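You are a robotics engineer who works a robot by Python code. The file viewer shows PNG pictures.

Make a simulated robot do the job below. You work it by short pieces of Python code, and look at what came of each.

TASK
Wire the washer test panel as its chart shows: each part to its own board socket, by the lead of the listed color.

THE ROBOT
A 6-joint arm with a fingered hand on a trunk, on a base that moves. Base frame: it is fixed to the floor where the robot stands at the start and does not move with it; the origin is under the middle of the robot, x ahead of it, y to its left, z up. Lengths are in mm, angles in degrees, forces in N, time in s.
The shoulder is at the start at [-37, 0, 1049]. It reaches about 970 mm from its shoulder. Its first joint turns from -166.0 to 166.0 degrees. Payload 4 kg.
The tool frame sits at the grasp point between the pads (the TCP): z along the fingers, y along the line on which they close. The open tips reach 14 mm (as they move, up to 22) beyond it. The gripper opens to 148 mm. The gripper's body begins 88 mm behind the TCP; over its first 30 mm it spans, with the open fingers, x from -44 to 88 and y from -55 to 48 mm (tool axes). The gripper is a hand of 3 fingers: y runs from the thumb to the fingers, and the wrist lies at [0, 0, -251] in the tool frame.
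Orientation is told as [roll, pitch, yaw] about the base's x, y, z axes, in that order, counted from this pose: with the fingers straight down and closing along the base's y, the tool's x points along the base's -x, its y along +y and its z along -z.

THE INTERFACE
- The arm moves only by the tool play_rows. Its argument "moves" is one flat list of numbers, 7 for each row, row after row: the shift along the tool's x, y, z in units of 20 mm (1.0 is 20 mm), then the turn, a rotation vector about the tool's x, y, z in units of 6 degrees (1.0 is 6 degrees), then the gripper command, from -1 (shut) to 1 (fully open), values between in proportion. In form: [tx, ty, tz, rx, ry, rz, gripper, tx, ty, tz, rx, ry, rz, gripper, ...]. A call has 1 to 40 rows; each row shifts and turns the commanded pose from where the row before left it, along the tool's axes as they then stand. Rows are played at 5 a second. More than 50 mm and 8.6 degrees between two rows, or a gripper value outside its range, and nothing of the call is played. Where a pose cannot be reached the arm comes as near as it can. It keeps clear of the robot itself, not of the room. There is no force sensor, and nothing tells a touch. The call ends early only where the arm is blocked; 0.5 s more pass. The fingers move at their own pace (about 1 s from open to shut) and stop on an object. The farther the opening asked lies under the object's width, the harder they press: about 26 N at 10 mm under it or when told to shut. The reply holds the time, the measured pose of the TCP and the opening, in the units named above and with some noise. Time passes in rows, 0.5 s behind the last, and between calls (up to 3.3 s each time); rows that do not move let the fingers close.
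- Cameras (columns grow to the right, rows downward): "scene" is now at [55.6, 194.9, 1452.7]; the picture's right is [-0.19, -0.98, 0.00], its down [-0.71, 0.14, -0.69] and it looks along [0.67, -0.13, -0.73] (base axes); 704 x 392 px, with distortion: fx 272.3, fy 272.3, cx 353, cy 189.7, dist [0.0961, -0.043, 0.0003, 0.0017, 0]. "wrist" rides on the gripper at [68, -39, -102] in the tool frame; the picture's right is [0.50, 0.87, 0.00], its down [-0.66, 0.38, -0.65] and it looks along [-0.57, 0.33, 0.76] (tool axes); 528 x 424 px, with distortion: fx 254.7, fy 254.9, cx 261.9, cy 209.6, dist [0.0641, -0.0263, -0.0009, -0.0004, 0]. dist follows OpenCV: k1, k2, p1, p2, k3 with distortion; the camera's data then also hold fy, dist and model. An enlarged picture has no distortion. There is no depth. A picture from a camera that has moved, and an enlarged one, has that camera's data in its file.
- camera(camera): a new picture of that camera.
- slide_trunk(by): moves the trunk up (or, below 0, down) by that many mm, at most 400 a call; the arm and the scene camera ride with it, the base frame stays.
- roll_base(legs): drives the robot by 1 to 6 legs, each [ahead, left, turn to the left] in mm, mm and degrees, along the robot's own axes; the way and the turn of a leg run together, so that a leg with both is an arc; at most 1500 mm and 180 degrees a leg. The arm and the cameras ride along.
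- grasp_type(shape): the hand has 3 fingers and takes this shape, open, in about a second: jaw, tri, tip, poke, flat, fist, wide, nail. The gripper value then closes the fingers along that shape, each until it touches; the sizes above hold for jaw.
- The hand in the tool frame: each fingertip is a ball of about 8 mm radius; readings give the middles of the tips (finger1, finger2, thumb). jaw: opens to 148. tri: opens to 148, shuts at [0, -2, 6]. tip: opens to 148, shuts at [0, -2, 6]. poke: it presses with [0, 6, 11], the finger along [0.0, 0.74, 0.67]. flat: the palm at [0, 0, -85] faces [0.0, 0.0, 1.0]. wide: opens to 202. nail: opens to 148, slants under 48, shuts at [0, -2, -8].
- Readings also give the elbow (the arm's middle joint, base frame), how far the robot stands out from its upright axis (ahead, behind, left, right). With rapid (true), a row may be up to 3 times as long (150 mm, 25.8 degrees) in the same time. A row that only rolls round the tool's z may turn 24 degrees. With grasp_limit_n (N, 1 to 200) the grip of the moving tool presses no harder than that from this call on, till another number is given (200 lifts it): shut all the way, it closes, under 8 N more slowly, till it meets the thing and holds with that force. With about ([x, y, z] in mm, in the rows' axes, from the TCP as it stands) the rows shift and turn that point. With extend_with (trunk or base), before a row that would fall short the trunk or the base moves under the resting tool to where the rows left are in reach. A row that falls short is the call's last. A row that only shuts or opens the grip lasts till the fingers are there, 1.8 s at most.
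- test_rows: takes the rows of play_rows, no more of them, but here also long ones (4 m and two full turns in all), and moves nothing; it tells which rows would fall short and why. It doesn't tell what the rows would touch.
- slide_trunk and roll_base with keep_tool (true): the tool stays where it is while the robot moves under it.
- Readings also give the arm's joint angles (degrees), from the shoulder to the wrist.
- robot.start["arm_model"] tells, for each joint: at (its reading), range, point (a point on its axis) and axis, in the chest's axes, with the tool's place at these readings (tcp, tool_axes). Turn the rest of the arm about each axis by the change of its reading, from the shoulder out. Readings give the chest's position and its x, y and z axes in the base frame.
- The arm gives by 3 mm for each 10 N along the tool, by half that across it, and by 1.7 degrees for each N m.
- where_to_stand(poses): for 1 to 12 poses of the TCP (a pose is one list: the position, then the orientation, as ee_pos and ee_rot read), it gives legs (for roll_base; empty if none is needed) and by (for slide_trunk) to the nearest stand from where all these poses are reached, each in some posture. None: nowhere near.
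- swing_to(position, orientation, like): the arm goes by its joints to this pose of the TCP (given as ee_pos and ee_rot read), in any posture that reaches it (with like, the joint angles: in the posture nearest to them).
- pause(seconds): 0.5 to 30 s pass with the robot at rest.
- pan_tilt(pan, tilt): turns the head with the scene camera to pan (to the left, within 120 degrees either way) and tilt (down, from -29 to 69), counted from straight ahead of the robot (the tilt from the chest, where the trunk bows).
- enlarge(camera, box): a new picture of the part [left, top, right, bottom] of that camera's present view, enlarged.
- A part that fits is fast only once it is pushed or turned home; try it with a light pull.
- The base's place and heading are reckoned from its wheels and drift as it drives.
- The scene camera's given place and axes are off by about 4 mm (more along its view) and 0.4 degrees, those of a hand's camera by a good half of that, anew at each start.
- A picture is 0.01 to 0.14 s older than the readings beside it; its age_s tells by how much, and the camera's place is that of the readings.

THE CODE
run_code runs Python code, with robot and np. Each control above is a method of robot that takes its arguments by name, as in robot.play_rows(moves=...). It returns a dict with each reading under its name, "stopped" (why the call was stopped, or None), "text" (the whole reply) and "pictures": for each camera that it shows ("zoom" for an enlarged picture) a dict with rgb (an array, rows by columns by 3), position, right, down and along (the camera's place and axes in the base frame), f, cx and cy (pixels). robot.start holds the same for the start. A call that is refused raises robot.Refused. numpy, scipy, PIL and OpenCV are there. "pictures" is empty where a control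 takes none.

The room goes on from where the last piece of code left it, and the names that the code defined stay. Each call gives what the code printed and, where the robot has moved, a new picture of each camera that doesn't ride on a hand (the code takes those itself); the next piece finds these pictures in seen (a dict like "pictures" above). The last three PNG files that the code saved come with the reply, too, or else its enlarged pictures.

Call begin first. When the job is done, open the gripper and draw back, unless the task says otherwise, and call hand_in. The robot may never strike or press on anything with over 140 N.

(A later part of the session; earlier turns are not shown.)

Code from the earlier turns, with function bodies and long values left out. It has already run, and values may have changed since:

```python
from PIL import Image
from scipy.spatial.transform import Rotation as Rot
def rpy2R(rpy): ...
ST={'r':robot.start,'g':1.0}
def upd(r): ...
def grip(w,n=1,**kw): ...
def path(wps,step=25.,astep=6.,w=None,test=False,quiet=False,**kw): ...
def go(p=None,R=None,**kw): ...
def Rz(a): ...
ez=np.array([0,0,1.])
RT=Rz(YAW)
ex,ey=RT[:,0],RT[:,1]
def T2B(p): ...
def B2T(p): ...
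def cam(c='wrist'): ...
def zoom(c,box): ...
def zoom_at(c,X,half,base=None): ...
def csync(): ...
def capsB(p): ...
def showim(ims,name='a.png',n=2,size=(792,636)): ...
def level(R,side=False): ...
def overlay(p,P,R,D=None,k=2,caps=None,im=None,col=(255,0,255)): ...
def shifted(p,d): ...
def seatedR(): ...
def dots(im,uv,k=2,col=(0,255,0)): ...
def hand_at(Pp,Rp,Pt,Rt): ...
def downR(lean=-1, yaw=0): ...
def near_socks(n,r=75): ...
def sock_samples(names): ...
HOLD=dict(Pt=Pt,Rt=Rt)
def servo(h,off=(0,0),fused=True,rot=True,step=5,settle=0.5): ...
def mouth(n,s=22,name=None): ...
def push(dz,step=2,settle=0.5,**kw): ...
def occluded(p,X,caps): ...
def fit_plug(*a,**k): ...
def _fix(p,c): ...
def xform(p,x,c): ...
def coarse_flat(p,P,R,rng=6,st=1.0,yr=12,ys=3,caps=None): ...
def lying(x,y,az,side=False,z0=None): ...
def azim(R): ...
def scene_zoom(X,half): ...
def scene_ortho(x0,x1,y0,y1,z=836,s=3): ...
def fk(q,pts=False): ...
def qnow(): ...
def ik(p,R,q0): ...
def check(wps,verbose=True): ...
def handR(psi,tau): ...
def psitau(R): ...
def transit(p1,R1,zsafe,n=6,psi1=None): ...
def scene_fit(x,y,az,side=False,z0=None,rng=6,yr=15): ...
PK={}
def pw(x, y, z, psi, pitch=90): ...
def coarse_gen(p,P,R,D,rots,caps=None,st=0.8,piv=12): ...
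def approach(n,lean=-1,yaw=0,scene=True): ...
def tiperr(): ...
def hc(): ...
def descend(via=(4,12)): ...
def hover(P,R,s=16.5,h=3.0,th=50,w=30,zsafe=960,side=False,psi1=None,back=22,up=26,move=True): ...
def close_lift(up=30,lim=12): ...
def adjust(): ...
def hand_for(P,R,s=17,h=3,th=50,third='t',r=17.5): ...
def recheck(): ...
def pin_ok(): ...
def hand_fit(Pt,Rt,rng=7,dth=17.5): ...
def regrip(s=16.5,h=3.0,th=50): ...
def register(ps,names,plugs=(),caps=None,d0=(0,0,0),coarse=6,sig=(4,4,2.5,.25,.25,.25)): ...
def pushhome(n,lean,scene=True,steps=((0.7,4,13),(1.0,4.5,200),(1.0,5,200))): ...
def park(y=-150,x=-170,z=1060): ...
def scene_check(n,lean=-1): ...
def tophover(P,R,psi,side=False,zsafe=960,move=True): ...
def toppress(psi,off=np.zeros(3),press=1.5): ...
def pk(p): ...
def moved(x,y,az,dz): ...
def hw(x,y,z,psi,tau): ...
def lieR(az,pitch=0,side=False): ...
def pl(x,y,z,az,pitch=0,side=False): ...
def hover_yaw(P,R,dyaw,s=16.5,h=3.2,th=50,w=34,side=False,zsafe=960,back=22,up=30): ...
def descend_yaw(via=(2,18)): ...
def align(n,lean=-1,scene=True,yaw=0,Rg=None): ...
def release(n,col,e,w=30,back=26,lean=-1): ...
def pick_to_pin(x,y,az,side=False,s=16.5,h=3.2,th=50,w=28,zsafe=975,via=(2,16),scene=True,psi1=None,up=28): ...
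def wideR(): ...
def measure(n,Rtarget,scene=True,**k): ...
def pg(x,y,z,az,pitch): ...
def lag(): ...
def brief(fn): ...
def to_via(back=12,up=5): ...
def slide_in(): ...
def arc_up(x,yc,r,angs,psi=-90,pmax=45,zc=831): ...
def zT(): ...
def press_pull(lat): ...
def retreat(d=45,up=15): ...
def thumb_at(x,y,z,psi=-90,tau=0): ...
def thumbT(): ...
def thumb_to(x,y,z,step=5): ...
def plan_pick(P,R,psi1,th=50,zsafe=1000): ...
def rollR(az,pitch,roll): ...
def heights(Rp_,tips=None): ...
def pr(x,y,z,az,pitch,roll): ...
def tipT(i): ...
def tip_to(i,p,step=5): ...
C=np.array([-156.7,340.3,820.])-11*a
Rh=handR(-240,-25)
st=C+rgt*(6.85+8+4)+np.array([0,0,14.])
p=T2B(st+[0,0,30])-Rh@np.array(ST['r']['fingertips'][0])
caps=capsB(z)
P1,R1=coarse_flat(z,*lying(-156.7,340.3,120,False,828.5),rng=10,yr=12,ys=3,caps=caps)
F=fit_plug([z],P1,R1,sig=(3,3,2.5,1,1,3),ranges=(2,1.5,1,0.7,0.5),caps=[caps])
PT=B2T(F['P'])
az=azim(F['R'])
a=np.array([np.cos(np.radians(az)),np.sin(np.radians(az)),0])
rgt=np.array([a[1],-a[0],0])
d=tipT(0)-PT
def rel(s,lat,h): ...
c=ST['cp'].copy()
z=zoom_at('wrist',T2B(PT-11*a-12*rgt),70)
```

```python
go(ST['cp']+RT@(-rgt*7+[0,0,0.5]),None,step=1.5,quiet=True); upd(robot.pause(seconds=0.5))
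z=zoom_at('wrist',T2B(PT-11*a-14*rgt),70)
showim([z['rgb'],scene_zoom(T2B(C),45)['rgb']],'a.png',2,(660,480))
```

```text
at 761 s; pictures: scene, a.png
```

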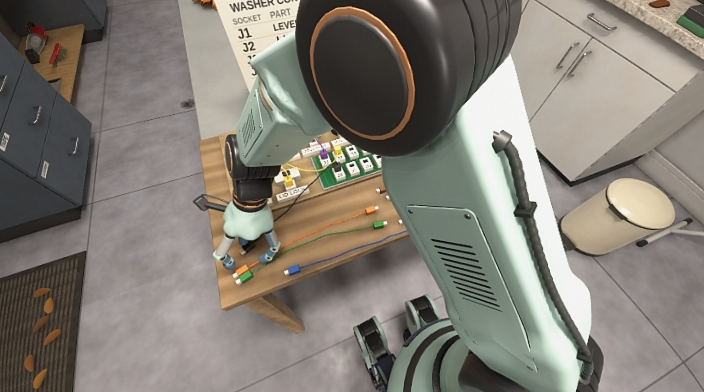

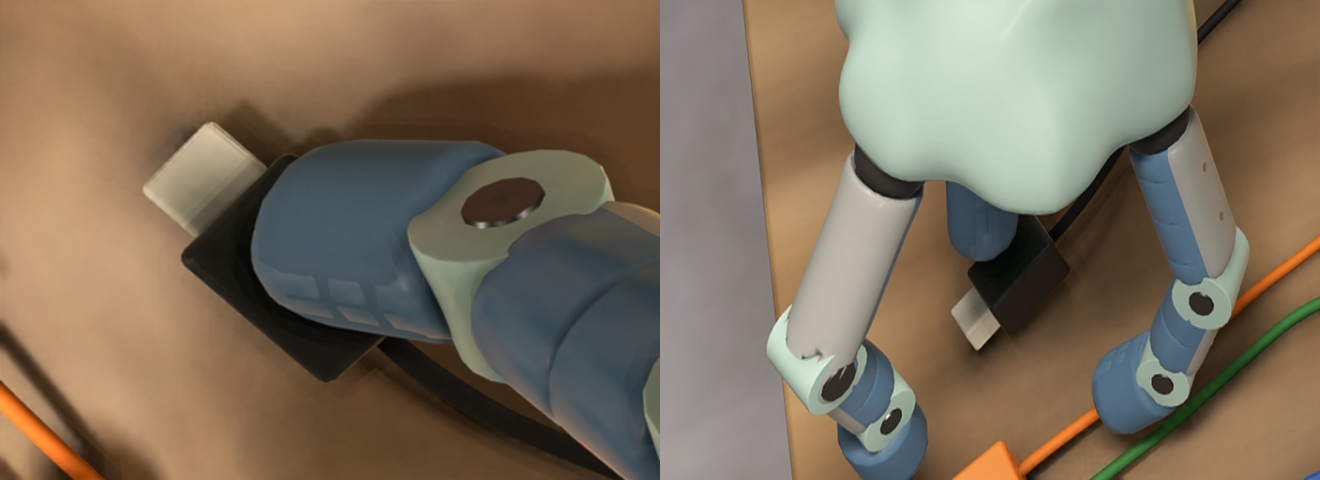

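```python
go(ST['cp']+RT@(-rgt*3+[0,0,4]),None,step=1.5,quiet=True)
go(ST['cp']+30*ez,None,step=8,quiet=True)
Pn=PT-15*rgt
P,R=lying(Pn[0],Pn[1],118,True)
ims=hover(P,R,s=16.5,h=4.6,th=50,w=34,side=True,move='short',up=34)
out=[]
for sd in (False,True):
    _,_,im=scene_fit(Pn[0]+3,Pn[1]-5,118,side=sd,rng=7,yr=12); out.append(im)
showim(out+ims[1:],'a.png',3,(528,380))
```

```text
hover fit [-173.4  333.2  825.6] 114.5 [0.45] [162] vs prior [-4.4  1.  -3.3] tips [[21.3, 11.6, 5.5], [-21.4, 12.6, 6.0], [0.1, -24.6, 5.7]]
scene fit [-167.7  328.6  830.7] 114.8 [0.59]
scene fit [-167.5  328.8  829. ] 114.3 [0.76]
at 766 s; pictures: scene, a.png
```

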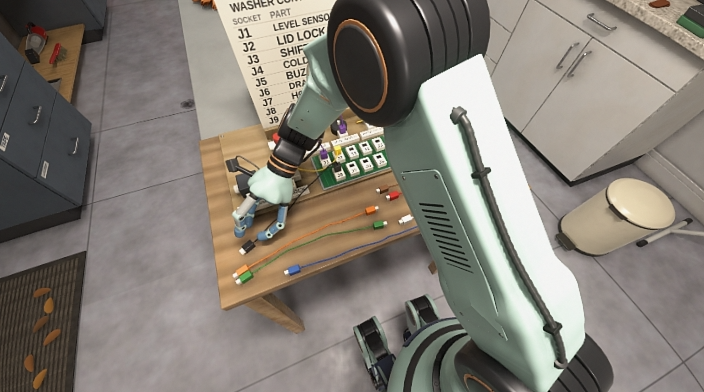

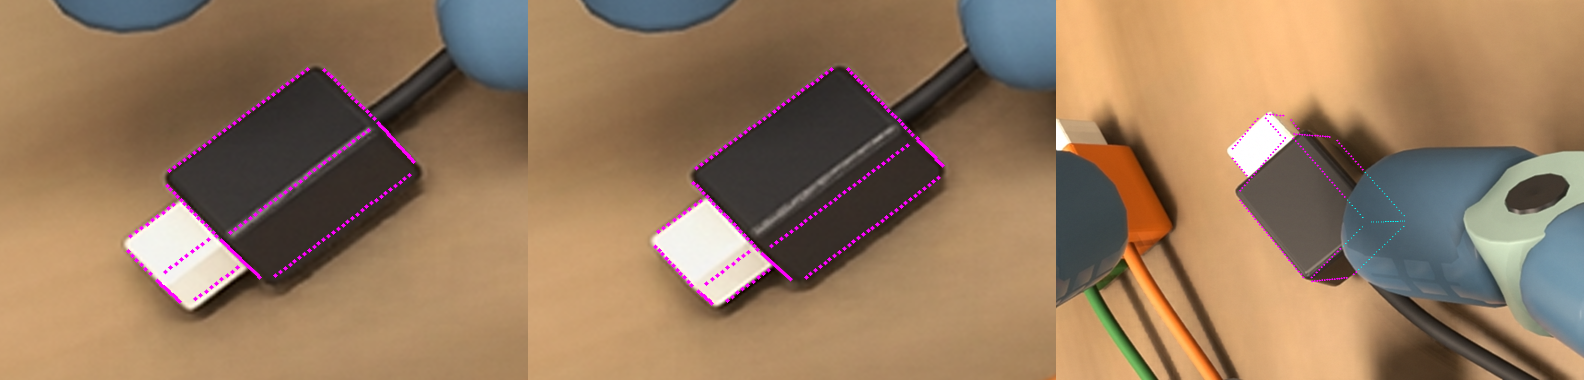

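```python
zs=scene_zoom(T2B([-163,318,830]),22); zw=PK['z']; caps=capsB(zw)
res_=[]
for roll in (-30,-45,-60,-75,-90):
    Rr=rollR(114.5,0,roll); zc=6.85*abs(np.sin(np.radians(roll)))+8.5*abs(np.cos(np.radians(roll)))
    P1,R1=coarse_flat(zw,T2B([-172,333,820.5+zc]),Rr,rng=6,yr=6,ys=3,caps=caps)
    F=fit_plug([zw],P1,R1,sig=(3,3,2,8,3,3),ranges=(2,1.5,1,0.7,0.5),caps=[caps])
    Q=(RT@Rz(azim(F['R']))).T@F['R']
    print(roll,B2T(F['P']),azim(F['R']).round(1),'roll',np.degrees(np.arctan2(Q[2,1],Q[2,2])).round(1),F['inl'])
    res_.append((F['inl'][0],F))
F=max(res_,key=lambda t:t[0])[1]
showim([overlay(zw,F['P'],F['R'],caps=caps),zs['rgb']],'a.png',2,(700,500))
```

```text
-30 [-168.   331.   832.4] 113.8 roll -33.6 [0.37]
-45 [-171.2  331.4  830.1] 115.4 roll -64.5 [0.71]
-60 [-171.5  331.6  829.6] 114.6 roll -65.5 [0.72]
-75 [-171.7  331.6  829.3] 114.6 roll -65.8 [0.75]
-90 [-172.   332.3  827.9] 113.4 roll -75.3 [0.76]
at 766 s; pictures: a.png
```

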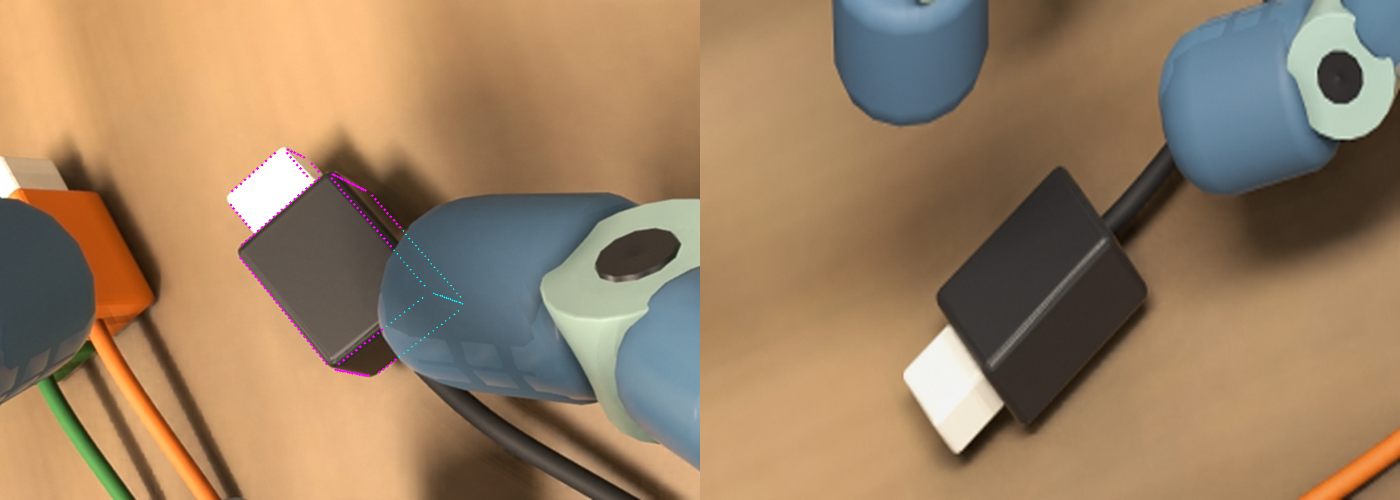

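```python
P,R=lying(-172,331.6,114.5,True,827.3)
PK.update(P=P,R=R,s=16.5,h=4.6,th=50,side=True)
print(brief(level))
ims=descend(via=(2,16)); print(lag().round(1))
grip(26,2,grasp_limit_n=6); r=grip(20,4); print(r['gripper_width'],r['fingertips'])
z=zoom('wrist',[185,105,345,233])
showim(ims+[z['rgb']],'a.png',2,(660,530))
```

```text
R None None <build_sli> 0 <build_tup> [] copy () =>a; 0 a 2 =>; a np linalg norm a () /= =>a; np stack a np cross ez a () ez <build_lis> 1 () =>Q, Q; <return_va>
pinch point in plug (a,n,up) [-17.3   0.2  10.5] [0.79] tips [[21.3, 11.6, 5.5], [-21.4, 12.6, 6.0], [0.1, -24.6, 5.7]]
[1.3 0.7 0.1]
19.8 [[15.4, 9.0, 5.7], [-16.4, 9.1, 6.3], [-0.1, -18.6, 5.4]]
at 771 s; pictures: scene, a.png
```

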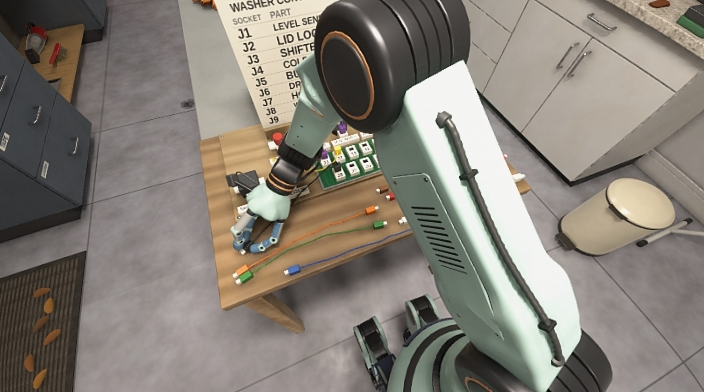

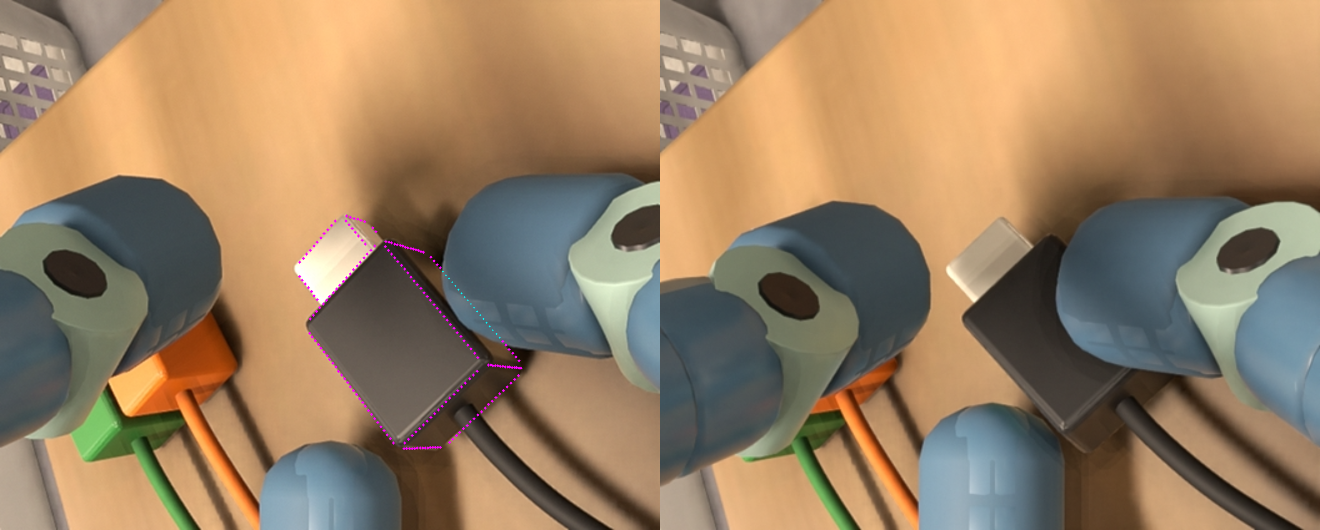

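```python
grip(34,4); upd(robot.pause(seconds=0.5))
def fit_roll(P0T,az,rolls=(-15,-35,-55,-75,-90),zt=820.5):
    zw=zoom('wrist',[195,125,335,237]); caps=capsB(zw); res_=[]
    for roll in rolls:
        Rr=rollR(az,0,roll); zc=6.85*abs(np.sin(np.radians(roll)))+8.5*abs(np.cos(np.radians(roll)))
        P1,R1=coarse_flat(zw,T2B([P0T[0],P0T[1],zt+zc]),Rr,rng=6,yr=6,ys=3,caps=caps)
        F=fit_plug([zw],P1,R1,sig=(3,3,2,8,5,3),ranges=(2,1.5,1,0.7,0.5),caps=[caps])
        Q=(RT@Rz(azim(F['R']))).T@F['R']
        print(roll,B2T(F['P']),azim(F['R']).round(1),'roll',np.degrees(np.arctan2(Q[2,1],Q[2,2])).round(1),'pitch',np.degrees(-np.arcsin(Q[2,0])).round(1),F['inl'])
        res_.append((F['inl'][0],F))
    F=max(res_,key=lambda t:t[0])[1]
    return F,overlay(zw,F['P'],F['R'],caps=caps)
F,im=fit_roll([-172,332],114.5)
print('tips',tipT(0).round(1),tipT(1).round(1))
showim([im,scene_zoom(T2B([-167,318,830]),30)['rgb']],'a.png',2,(700,500))
```

```text
-15 [-168.7  335.2  828. ] 121.4 roll -1.4 pitch 0.1 [0.9]
-35 [-168.6  335.2  828. ] 121.5 roll -1.6 pitch 0.2 [0.88]
-55 [-166.1  333.9  833.4] 121.8 roll -59.3 pitch 0.2 [0.58]
-75 [-167.5  336.1  829.5] 121.3 roll -90.5 pitch -0.2 [0.7]
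-90 [-167.5  336.1  829.5] 121.3 roll -90.8 pitch -0.2 [0.72]
tips [-141.3  325.   835.8] [-181.5  306.9  836.3]
at 773 s; pictures: scene, a.png
```

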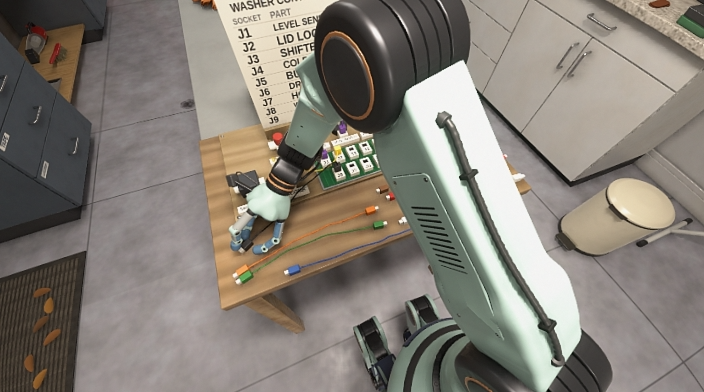

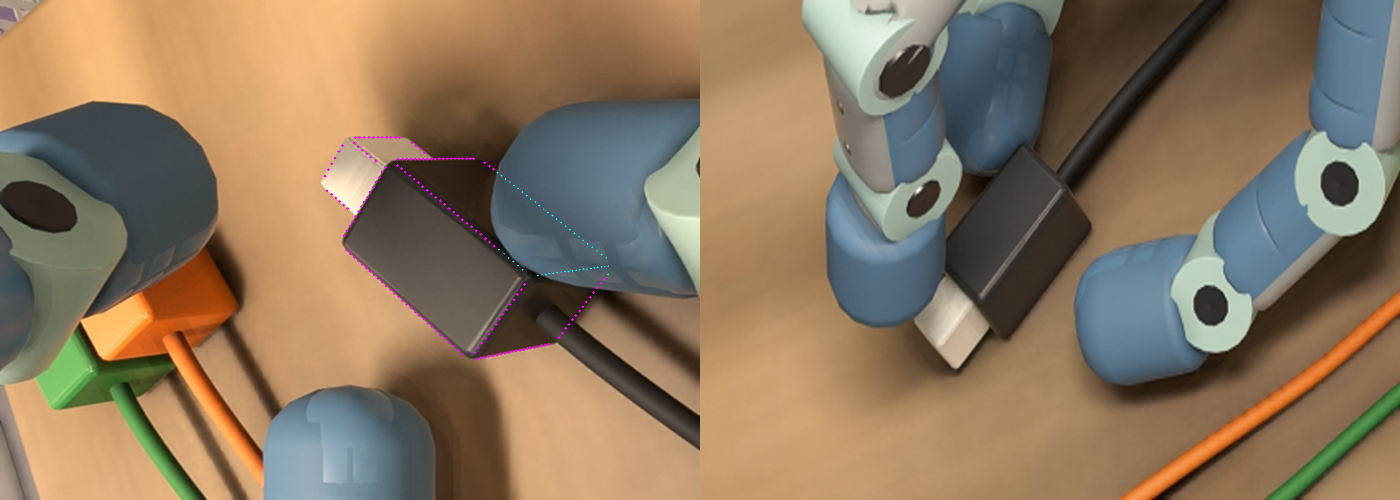

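```python
zz=cam('wrist'); csync()
P,R=F['P']+0.5*ez,F['R']
hp,hR=hand_for(P,level(R),s=16.5,h=3.0,th=50)
go(hp,hR,step=3,astep=3,quiet=True); upd(robot.pause(seconds=0.5))
PK.update(P=P,R=R,s=16.5,h=3.0,th=50,side=False,Pt=hR.T@(P-hp),Rt=hR.T@R)
ims=recheck()
grip(14,5,grasp_limit_n=6); print(ST['r']['fingertips'])
HOLD['Pt'],HOLD['Rt']=PK['Pt'].copy(),PK['Rt'].copy()
path([pl(-168,335.5,830.5,120),pl(-163,337,830.5,95),pl(-163,337,828.7,95)],step=3,astep=4,quiet=True)
grip(46,5); upd(robot.pause(seconds=0.5))
F,im=fit_roll([-163,337],95,rolls=(0,))
PT=B2T(F['P']); az=azim(F['R']); a=np.array([np.cos(np.radians(az)),np.sin(np.radians(az)),0]); rgt=np.array([a[1],-a[0],0])
for i in (0,1): d=tipT(i)-PT; print('tip rel',d@a,d@rgt,d[2]+8.5)
showim([im,scene_zoom(T2B([-167,318,830]),45)['rgb']],'a.png',2,(700,500))
```

```text
pinch point in plug (a,n,up) [-15.2   0.8   2.7] [0.8] tips [[21.9, 11.4, 5.7], [-21.8, 12.0, 6.1], [0.6, -25.0, 5.9]]
[[14.2, 7.8, 7.2], [-13.9, 7.5, 6.8], [-0.2, -15.2, 6.3]]
0 [-165.2  336.8  828.1] 100.2 roll -0.9 pitch 0.1 [0.83]
tip rel -22.772022297540165 27.671381347530435 9.393521378227433
tip rel -16.815203980655507 -27.00943236789052 9.717445688932798
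at 781 s; pictures: scene, a.png
```

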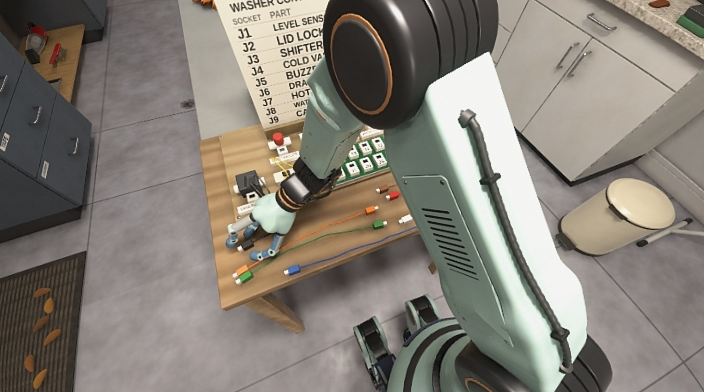

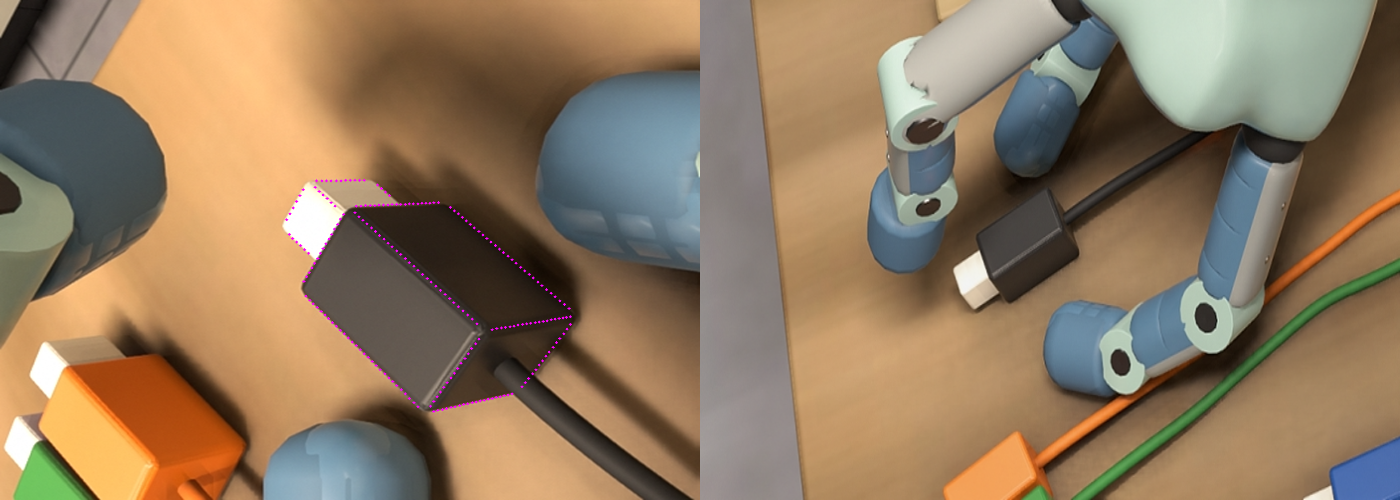

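```python
tip_to(1,rel(10.5,-17.5,14),3)
c=ST['cp'].copy()
path([(c+RT@(rgt*8.5+[0,0,5.5]),ST['cR']),(c+RT@(rgt*17.5+[0,0,9.5]),ST['cR']),(c+RT@(rgt*25+[0,0,10.5]),ST['cR']),(c+RT@(rgt*33+[0,0,9.0]),ST['cR'])],step=1.8,quiet=True); upd(robot.pause(seconds=1.0))
print(tipT(1),lag())
Pn=PT+15.4*rgt
F2,im=fit_roll(Pn,az,rolls=(0,60,90))
showim([im,scene_zoom(T2B([-155,318,830]),45)['rgb']],'a.png',2,(700,500))
```

```text
tip [-179.9  321.4  831.5] [-0.7 -1.8  0.6]
[-154.   328.5  843.6] [-7.  -1.5  3.2]
0 [-145.8  338.7  829.7] 101.2 roll 3.5 pitch 0.8 [0.41]
60 [-147.   339.3  828.6] 99.8 roll 63.3 pitch -0.3 [0.83]
90 [-147.1  339.4  828.5] 99.9 roll 63.6 pitch -0.2 [0.83]
at 789 s; pictures: scene, a.png
```

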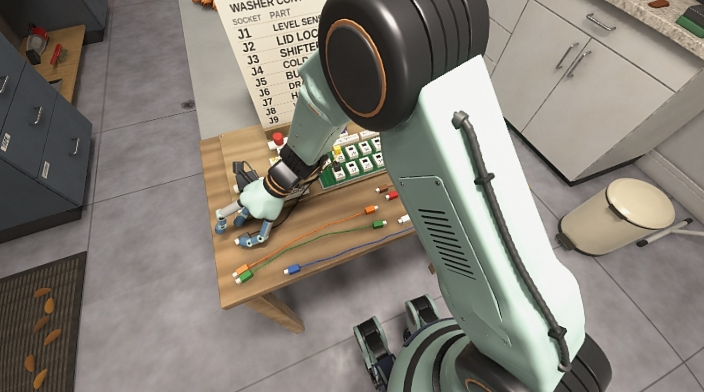

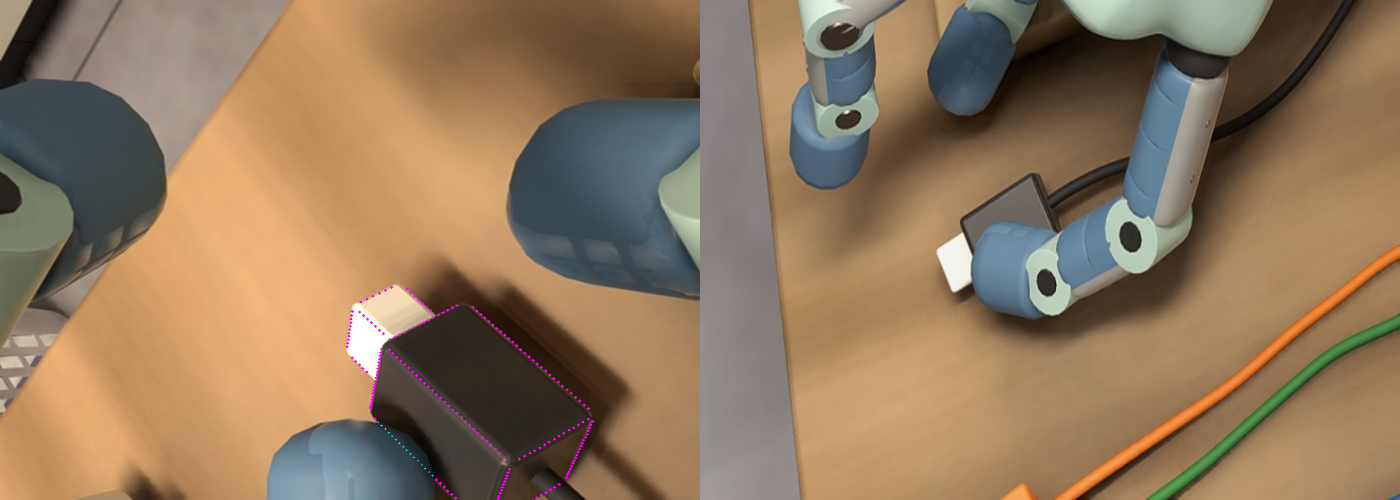

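```python
go(ST['cp']+RT@np.array([-7.5,0,2.5]),None,step=4,quiet=True); upd(robot.pause(seconds=0.5)); print(lag().round(1),tipT(1).round(1))
t2=np.array(ST['r']['fingertips'][1]); piv=ST['cp']+ST['cR']@t2
Rn=Rz(-15)@ST['cR']
go(piv-Rn@t2,Rn,step=4,astep=3,quiet=True); upd(robot.pause(seconds=0.5)); print(lag().round(1),tipT(1).round(1))
go(ST['cp']+RT@(rgt*8+[0,0,-1.5]),None,step=1.6,quiet=True); upd(robot.pause(seconds=0.5)); print(lag().round(1),tipT(1).round(1))
F2,im=fit_roll(Pn,az,rolls=(60,90))
showim([im,scene_zoom(T2B([-155,318,830]),45)['rgb']],'a.png',2,(700,500))
```

```text
[-5.9 -0.6  2.2] [-160.4  329.3  845.3]
[-0.2 -0.3  0.4] [-154.7  329.6  843.5]
[-2.8 -0.2  0.7] [-148.7  330.9  842.3]
60 [-147.8  346.4  830.2] 102.0 roll 82.5 pitch -2.0 [0.31]
90 [-146.4  341.   826.1] 90.9 roll 76.5 pitch -1.4 [0.33]
at 795 s; pictures: scene, a.png
```

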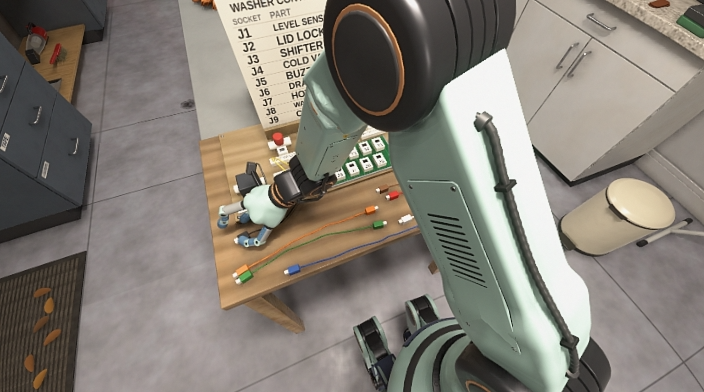

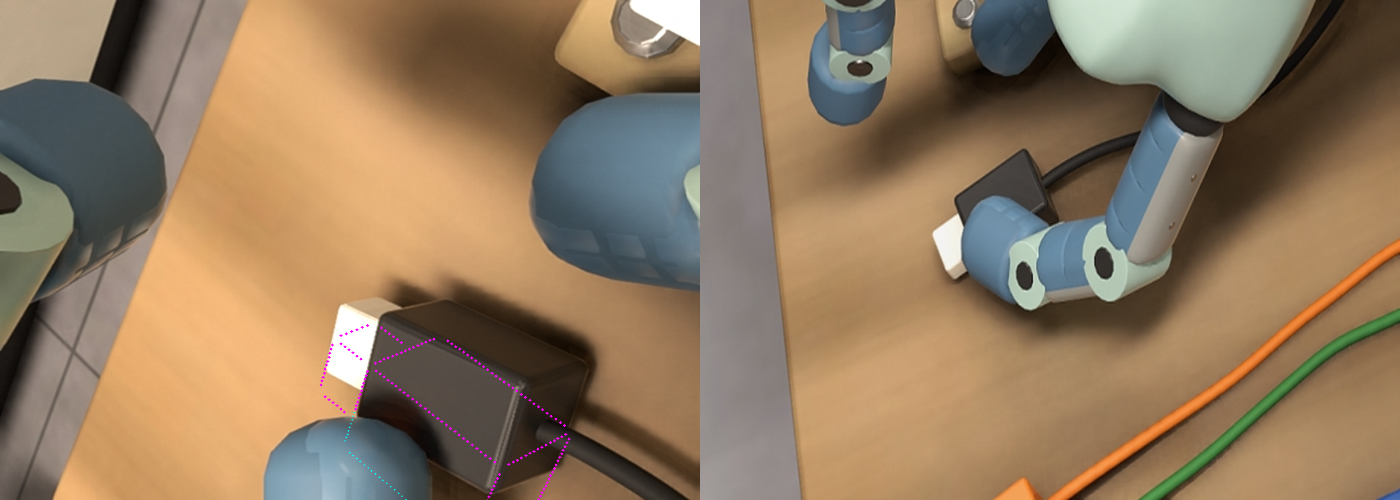

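```python
go(ST['cp']+RT@np.array([-3,0,6]),None,step=3,quiet=True); go(ST['cp']+RT@np.array([-22,-15,22]),None,step=8,quiet=True); upd(robot.pause(seconds=1)); print(lag().round(1))
out=[]
for sd in (False,True):
    _,_,im=scene_fit(-142,336,105,side=sd,rng=8,yr=15); out.append(im)
showim(out+[zoom_at('wrist',T2B([-140,328,828]),60)['rgb']],'a.png',3,(528,380))
```

```text
[-0.6 -1.7 -1.2]
scene fit [-152.1  333.4  830.5] 103.8 [0.64]
scene fit [-150.2  334.3  828.9] 107.4 [0.35]
at 799 s; pictures: scene, a.png
```

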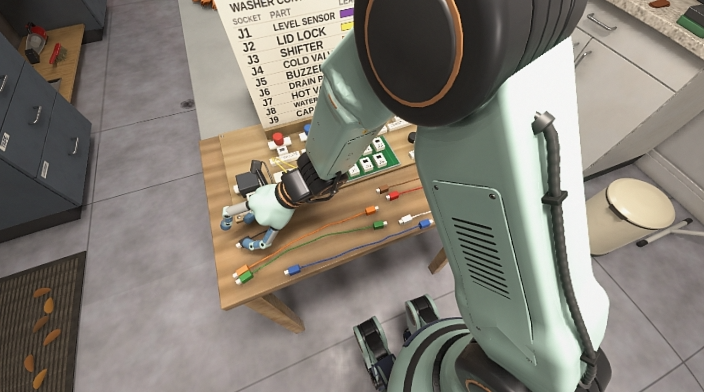

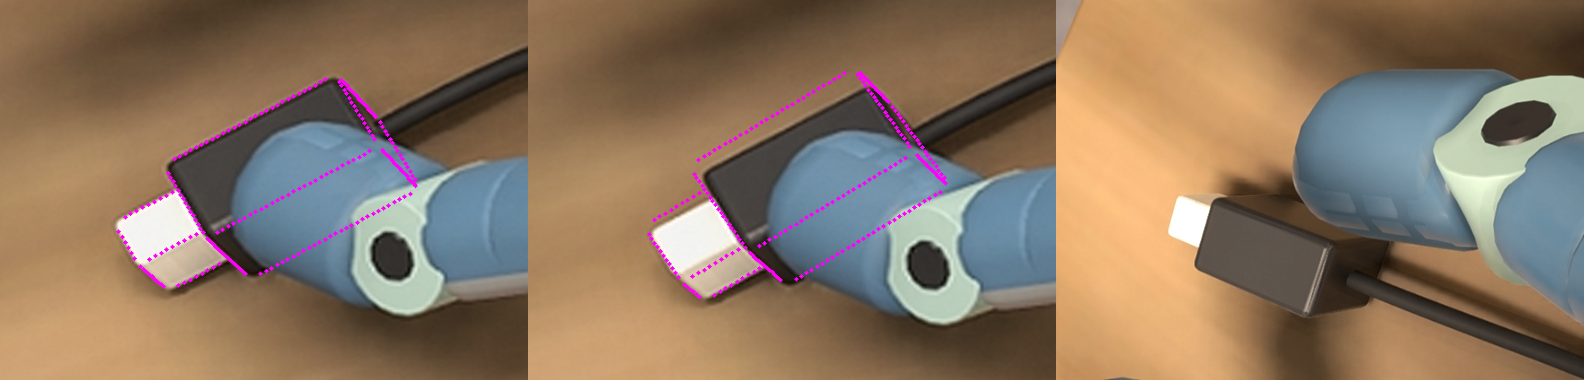

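```python
P,R=lying(-155,339,103.8,False,820.3)
ims=hover(P,R,s=20.3,h=2.8,th=50,w=26,move='short',up=26)
ims=descend(via=(3,14))
if not (abs(PK['pin'][0]+20.3)<0.8 and abs(PK['pin'][2]-2.8)<0.7 and abs(PK['pin'][1])<1.5): ims=adjust()
print(lag().round(1))
showim(ims+[scene_zoom(T2B([-155,318,830]),40)['rgb']],'a.png',2,(700,500))
```

```text
hover fit [-155.3  338.3  827.5] 103.4 [0.94] [163] vs prior [-0.3 -0.7 -1.3] tips [[18.1, 11.1, 6.2], [-17.2, 10.7, 6.0], [-0.2, -21.3, 5.7]]
pinch point in plug (a,n,up) [-19.7   0.5   1.7] [0.81] tips [[18.7, 10.0, 6.8], [-17.7, 9.9, 5.8], [-0.2, -21.3, 5.7]]
pinch point in plug (a,n,up) [-19.7   0.5   2.7] [0.81] tips [[18.6, 11.2, 5.9], [-18.0, 10.3, 6.0], [-0.2, -21.3, 5.7]]
[-1.7  0.3 -1.2]
at 805 s; pictures: scene, a.png
```

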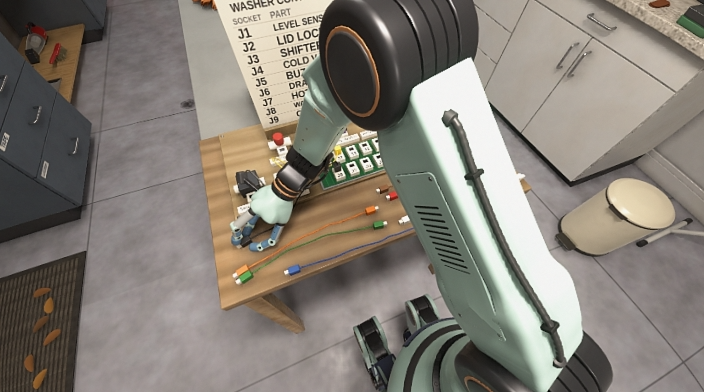

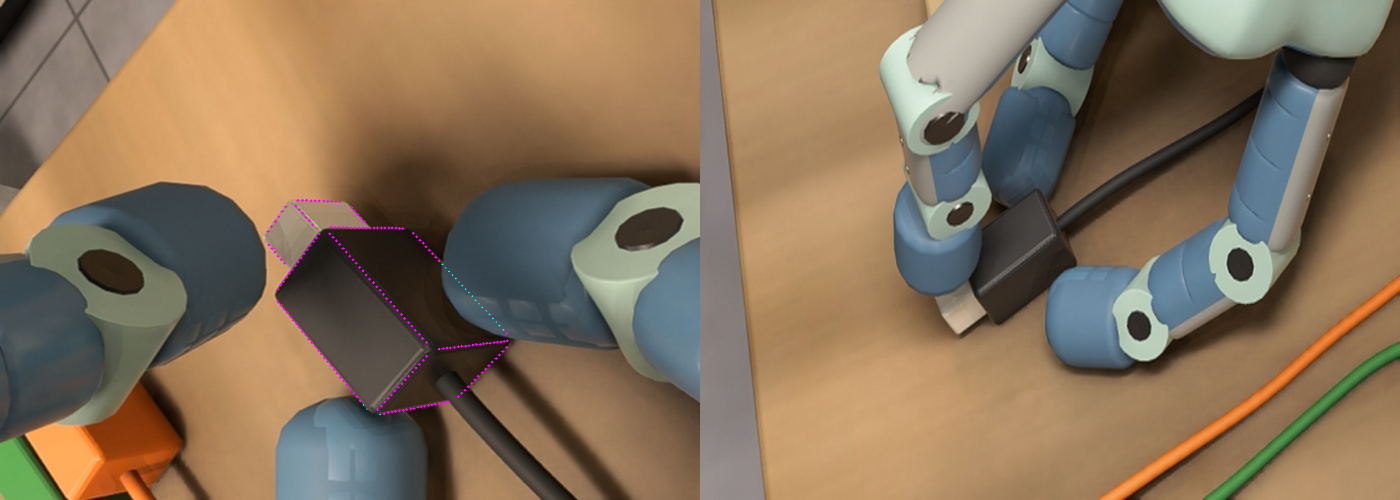

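```python
ims=close_lift(22)
showim(ims+[scene_zoom(T2B([-155,322,850]),35)['rgb']],'a.png',2,(700,500))
```

```text
closed 17.3 [[11.3, 5.3, 3.3], [-12.1, 4.3, 3.3], [-0.3, -10.0, 2.3]]
in hand [-1.2 -3.6 21.8] theta 56.3 a [ 0.  -0.6  0.8] n [-1. -0.  0.] [0.68] [119] 
  tips in plug [[-19.9, -13.2, 2.7], [-19.7, 9.9, 3.2], [-12.8, -2.1, 15.7]]
at 809 s; pictures: scene, a.png
```

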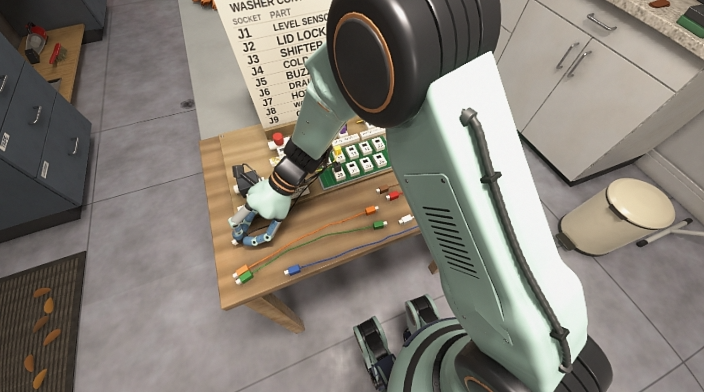

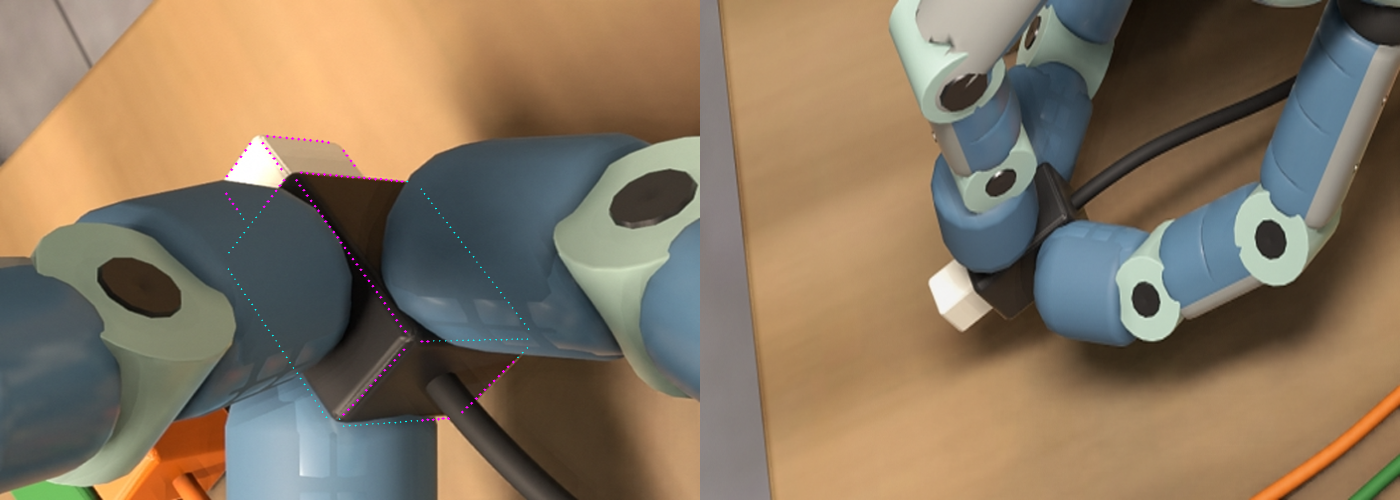

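```python
wps=[pw(-145,330,890,98,12),pw(-125,322,935,90,40),pw(-70,322,945,90,60),pw(-45,315,940,90,85),pw(-50.2,283,915,90,90),pw(-50.2,280.5,900,90,90)]
if check(wps):
    path(wps,step=14,astep=6,quiet=True); upd(robot.pause(seconds=0.5))
    ims=hand_fit(HOLD['Pt'],HOLD['Rt'])
    Rg=Rot.from_rotvec(-np.radians(5)*ey).as_matrix()@downR(1)
    ok=align('DRAIN',1,scene=False,Rg=Rg); print(ok)
```

```text
check True min [-43.  17.  47. -29.  43.  50.] max [-18.  49. 113.  61.  98. 138.] end [-42.  48.  57. -29.  93. 138.]
in hand [-1.4 -3.2 21.7] theta 56.6 a [ 0.  -0.5  0.8] n [-1. -0.  0.] [0.73] [113] 
  tips in plug [[-19.6, -13.4, 2.9], [-19.4, 9.7, 3.4], [-11.8, -2.2, 15.8]]
wrist: reg [ 1.2 -4.4  1.3] n146 inl0.99 | plug Pt [-1.2 -2.9 21.8] [0.75] [96] rel [ 1.3 -5.5 19.1] ang [-1.7  0.4  0.1]
   corrected rel [ 2.1 -4.2 20.2] d 1.83
wrist: reg [ 0.4 -6.5  1.2] n92 inl0.82 | plug Pt [-1.2 -3.5 21.3] [0.73] [99] rel [-0.5 -1.  10.5] ang [ 0.7 -0.4 -0.5]
   corrected rel [ 0.3  0.2 11.5] d 1.72
wrist: reg [ 0.4 -4.9  2.8] n89 inl0.83 | plug Pt [-1.1 -3.5 21.3] [0.74] [94] rel [-1.4 -0.4 10.6] ang [ 0.6 -0.4 -0.5]
   corrected rel [-0.6  0.7 11.6] d 1.69
aligned [0.2 0.8 2.8]
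True
at 818 s; pictures: scene, a.png
```

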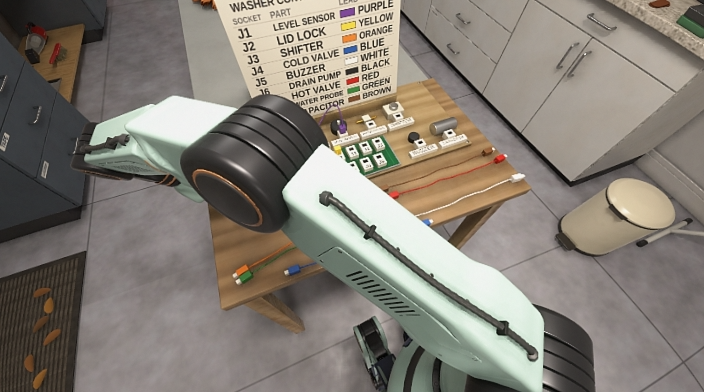

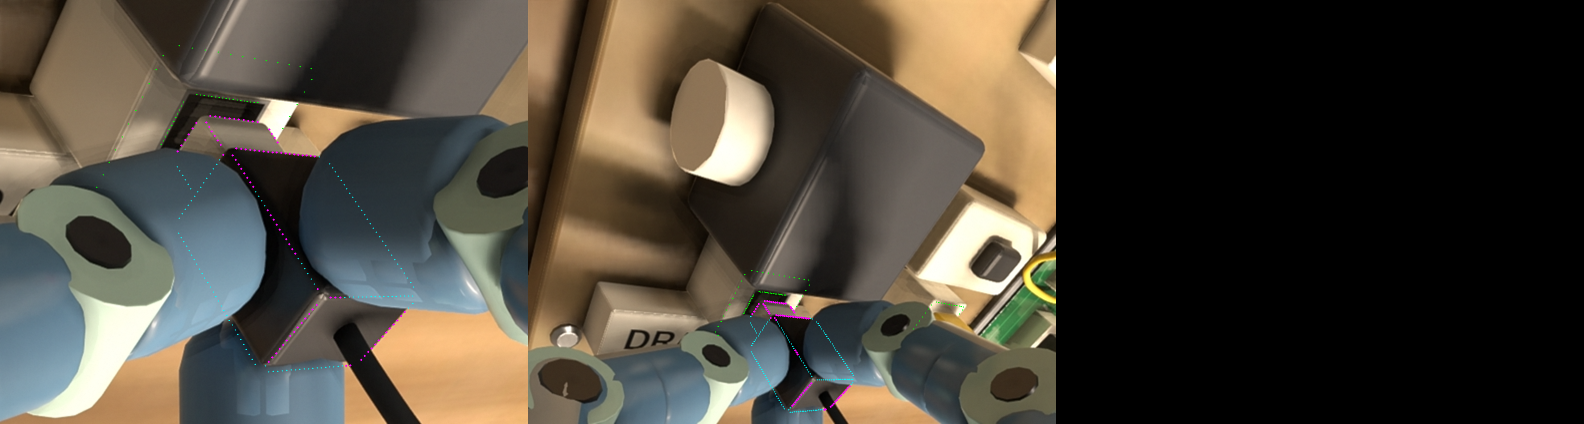

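```python
go(ST['cp']+RT@np.array([-0.6,-0.8,-1.8]),None,step=2,quiet=True); upd(robot.pause(seconds=0.5))
measure('DRAIN',Rg,False,coarse=2); hc()
im,zq=mouth('DRAIN'); showim([im,zq['rgb']],'m.png',2,(660,530))
```

```text
wrist: reg [-0.1 -4.3  1.8] n87 inl0.98 | plug Pt [-1.  -3.1 21.4] [0.77] [95] rel [-1.7 -0.7  9.5] ang [-0.1 -0.9 -0.5]
   corrected rel [-1.   0.3 10.4] d 1.53
   hand-cmd [0.4 1.6 1. ] tips [[11.3, 5.3, 3.3], [-11.8, 4.6, 4.0], [-0.1, -10.3, 4.1]]
at 819 s; pictures: scene, a.png, m.png
```

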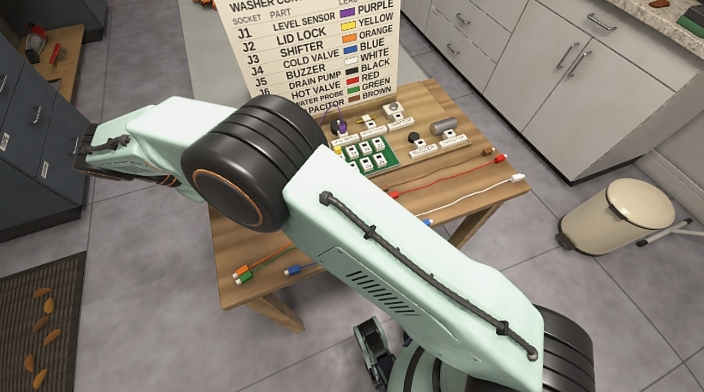

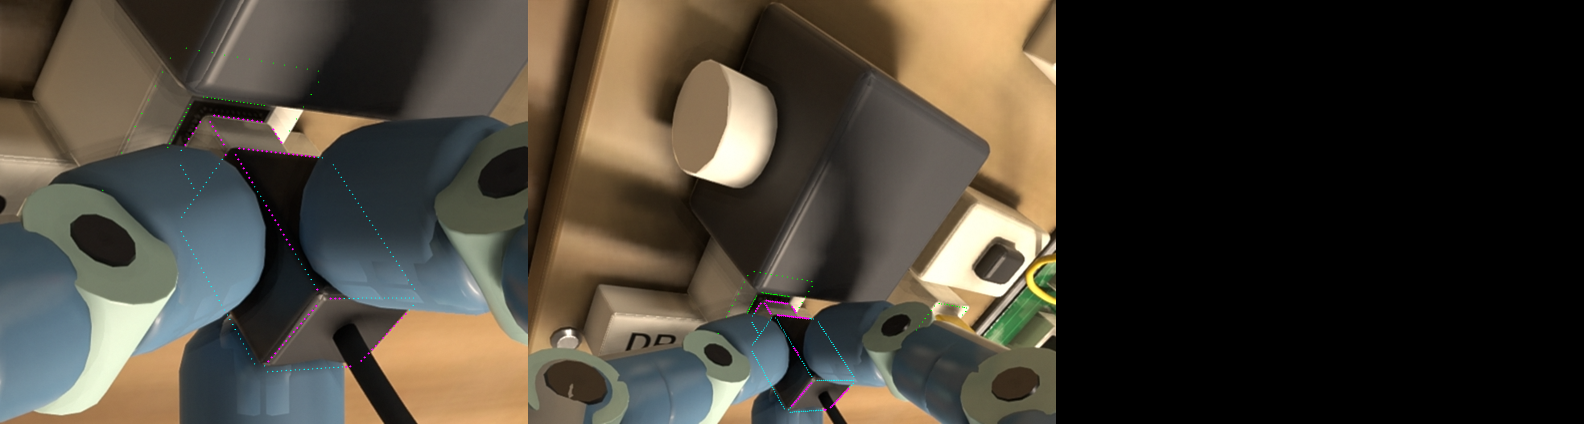

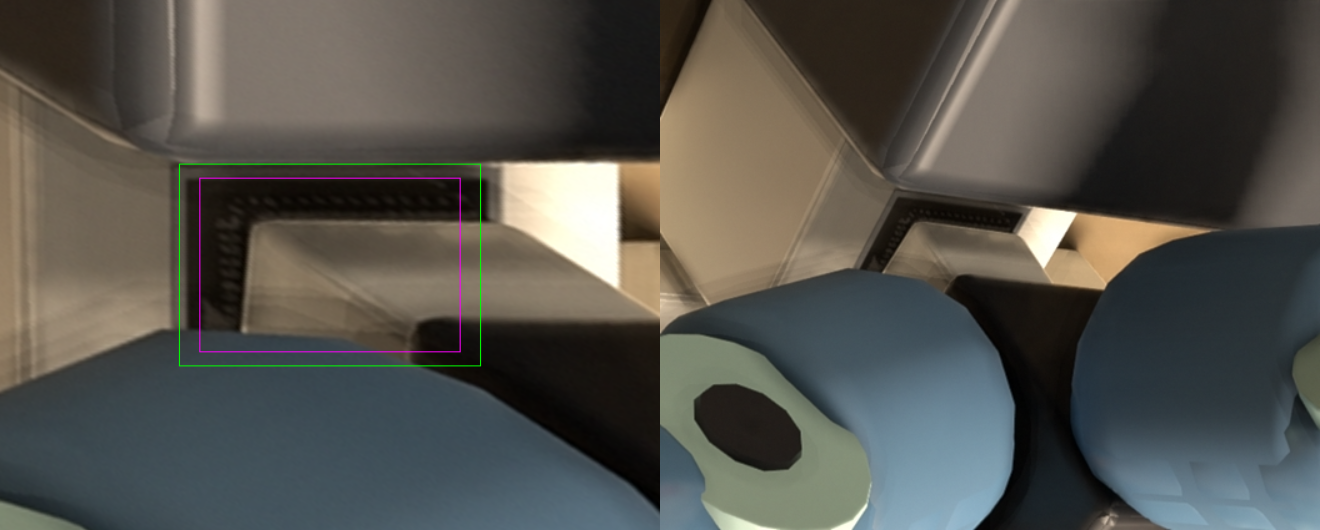

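```python
go(ST['cp']+RT@np.array([0.5,0,-2.5]),None,step=1.5,quiet=True); upd(robot.pause(seconds=0.5))
measure('DRAIN',Rg,False,coarse=2,show=False); hc()
im,zq=mouth('DRAIN'); showim([im,zq['rgb']],'m.png',2,(660,530))
```

```text
wrist: reg [ 0.2 -4.3  1.8] n87 inl0.99 | plug Pt [-1.1 -2.6 21.7] [0.68] [79] rel [-1.6 -1.4  7.5] ang [-1.1 -0.4  0.2]
   corrected rel [-0.8 -0.2  8.5] d 1.66
   hand-cmd [0.2 1.6 1.4] tips [[11.3, 5.3, 3.3], [-11.8, 4.6, 4.0], [0.0, -10.3, 1.9]]
at 820 s; pictures: scene, m.png
```

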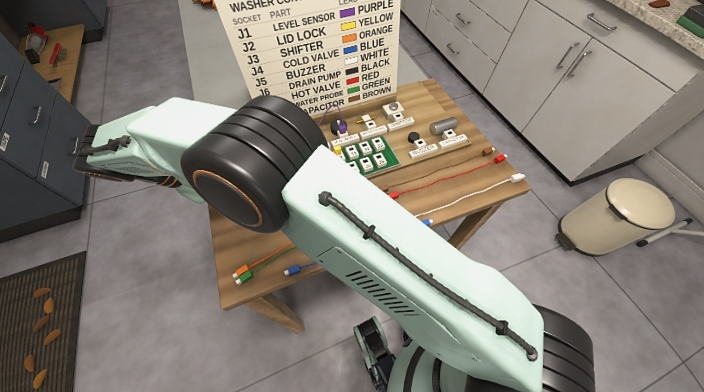

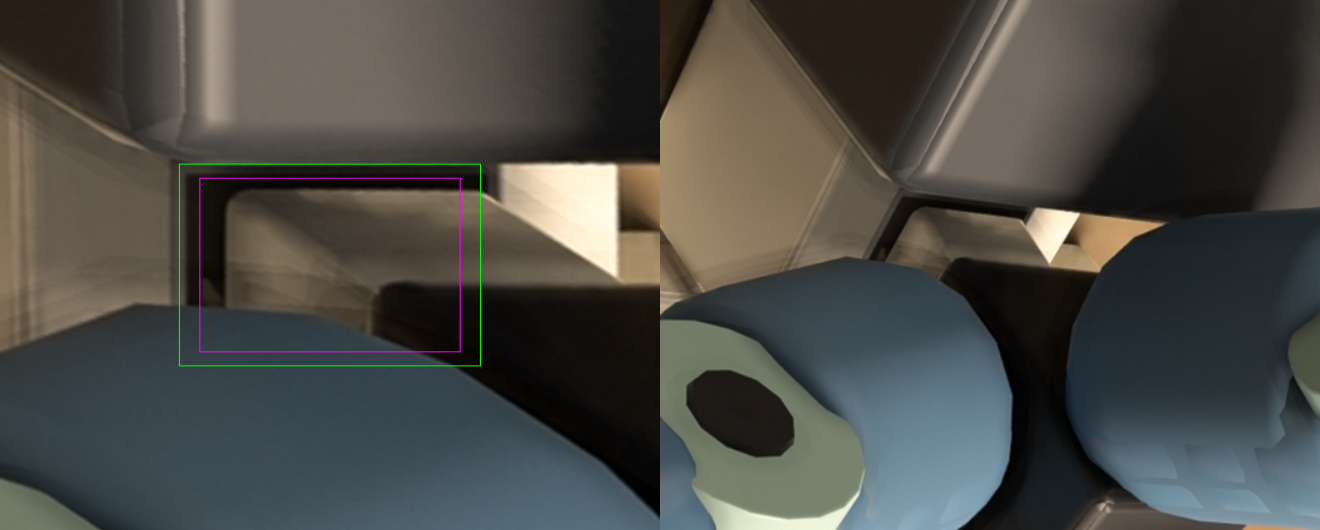

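```python
go(ST['cp']+RT@np.array([0,0.7,-1.5]),None,step=1,quiet=True); upd(robot.pause(seconds=0.5)); print(lag().round(1),zT().round(1))
ST['g']=-1.0
for d,lim in (((0,-0.6,-3.5),16),((0,-1.2,-4),200)):
    go(ST['cp']+RT@np.array(d),None,step=2,quiet=True,grasp_limit_n=lim); upd(robot.pause(seconds=0.5)); print(lag().round(1),zT().round(1))
    measure('DRAIN',Rg,False,coarse=2); hc()
im,zq=mouth('DRAIN'); showim([im,zq['rgb']],'m.png',2,(660,530))
```

```text
[-0.8  6.7  0.4] [-52.6 294.6 881.1]
[1.3 6.8 1.8] [-50.5 294.1 879. ]
wrist: reg [ 1.  -4.6  2.9] n84 inl0.99 | plug Pt [-1.2 -1.9 20.7] [0.73] [63] rel [-1.2 -1.3  5.7] ang [-1.8 -0.2  0.7]
   corrected rel [-0.4 -0.1  6.8] d 1.81
   hand-cmd [0.7 1.6 3.4] tips [[12.3, 5.7, 4.3], [-12.1, 5.6, 3.3], [0.2, -8.9, 2.4]]
[0.9 7.8 4.6] [-50.8 293.9 877.8]
wrist: reg [-0.1 -4.6  2.2] n87 inl0.98 | plug Pt [-1.4 -1.7 20.7] [0.86] [58] rel [-1.8 -1.9  4.2] ang [-0.2 -0.   1.2]
   corrected rel [-0.9 -0.6  5.4] d 2.03
   hand-cmd [0.1 2.3 5.8] tips [[11.0, 6.0, 3.3], [-12.5, 4.9, 2.7], [-0.6, -7.1, 2.4]]
at 824 s; pictures: scene, a.png, m.png
```

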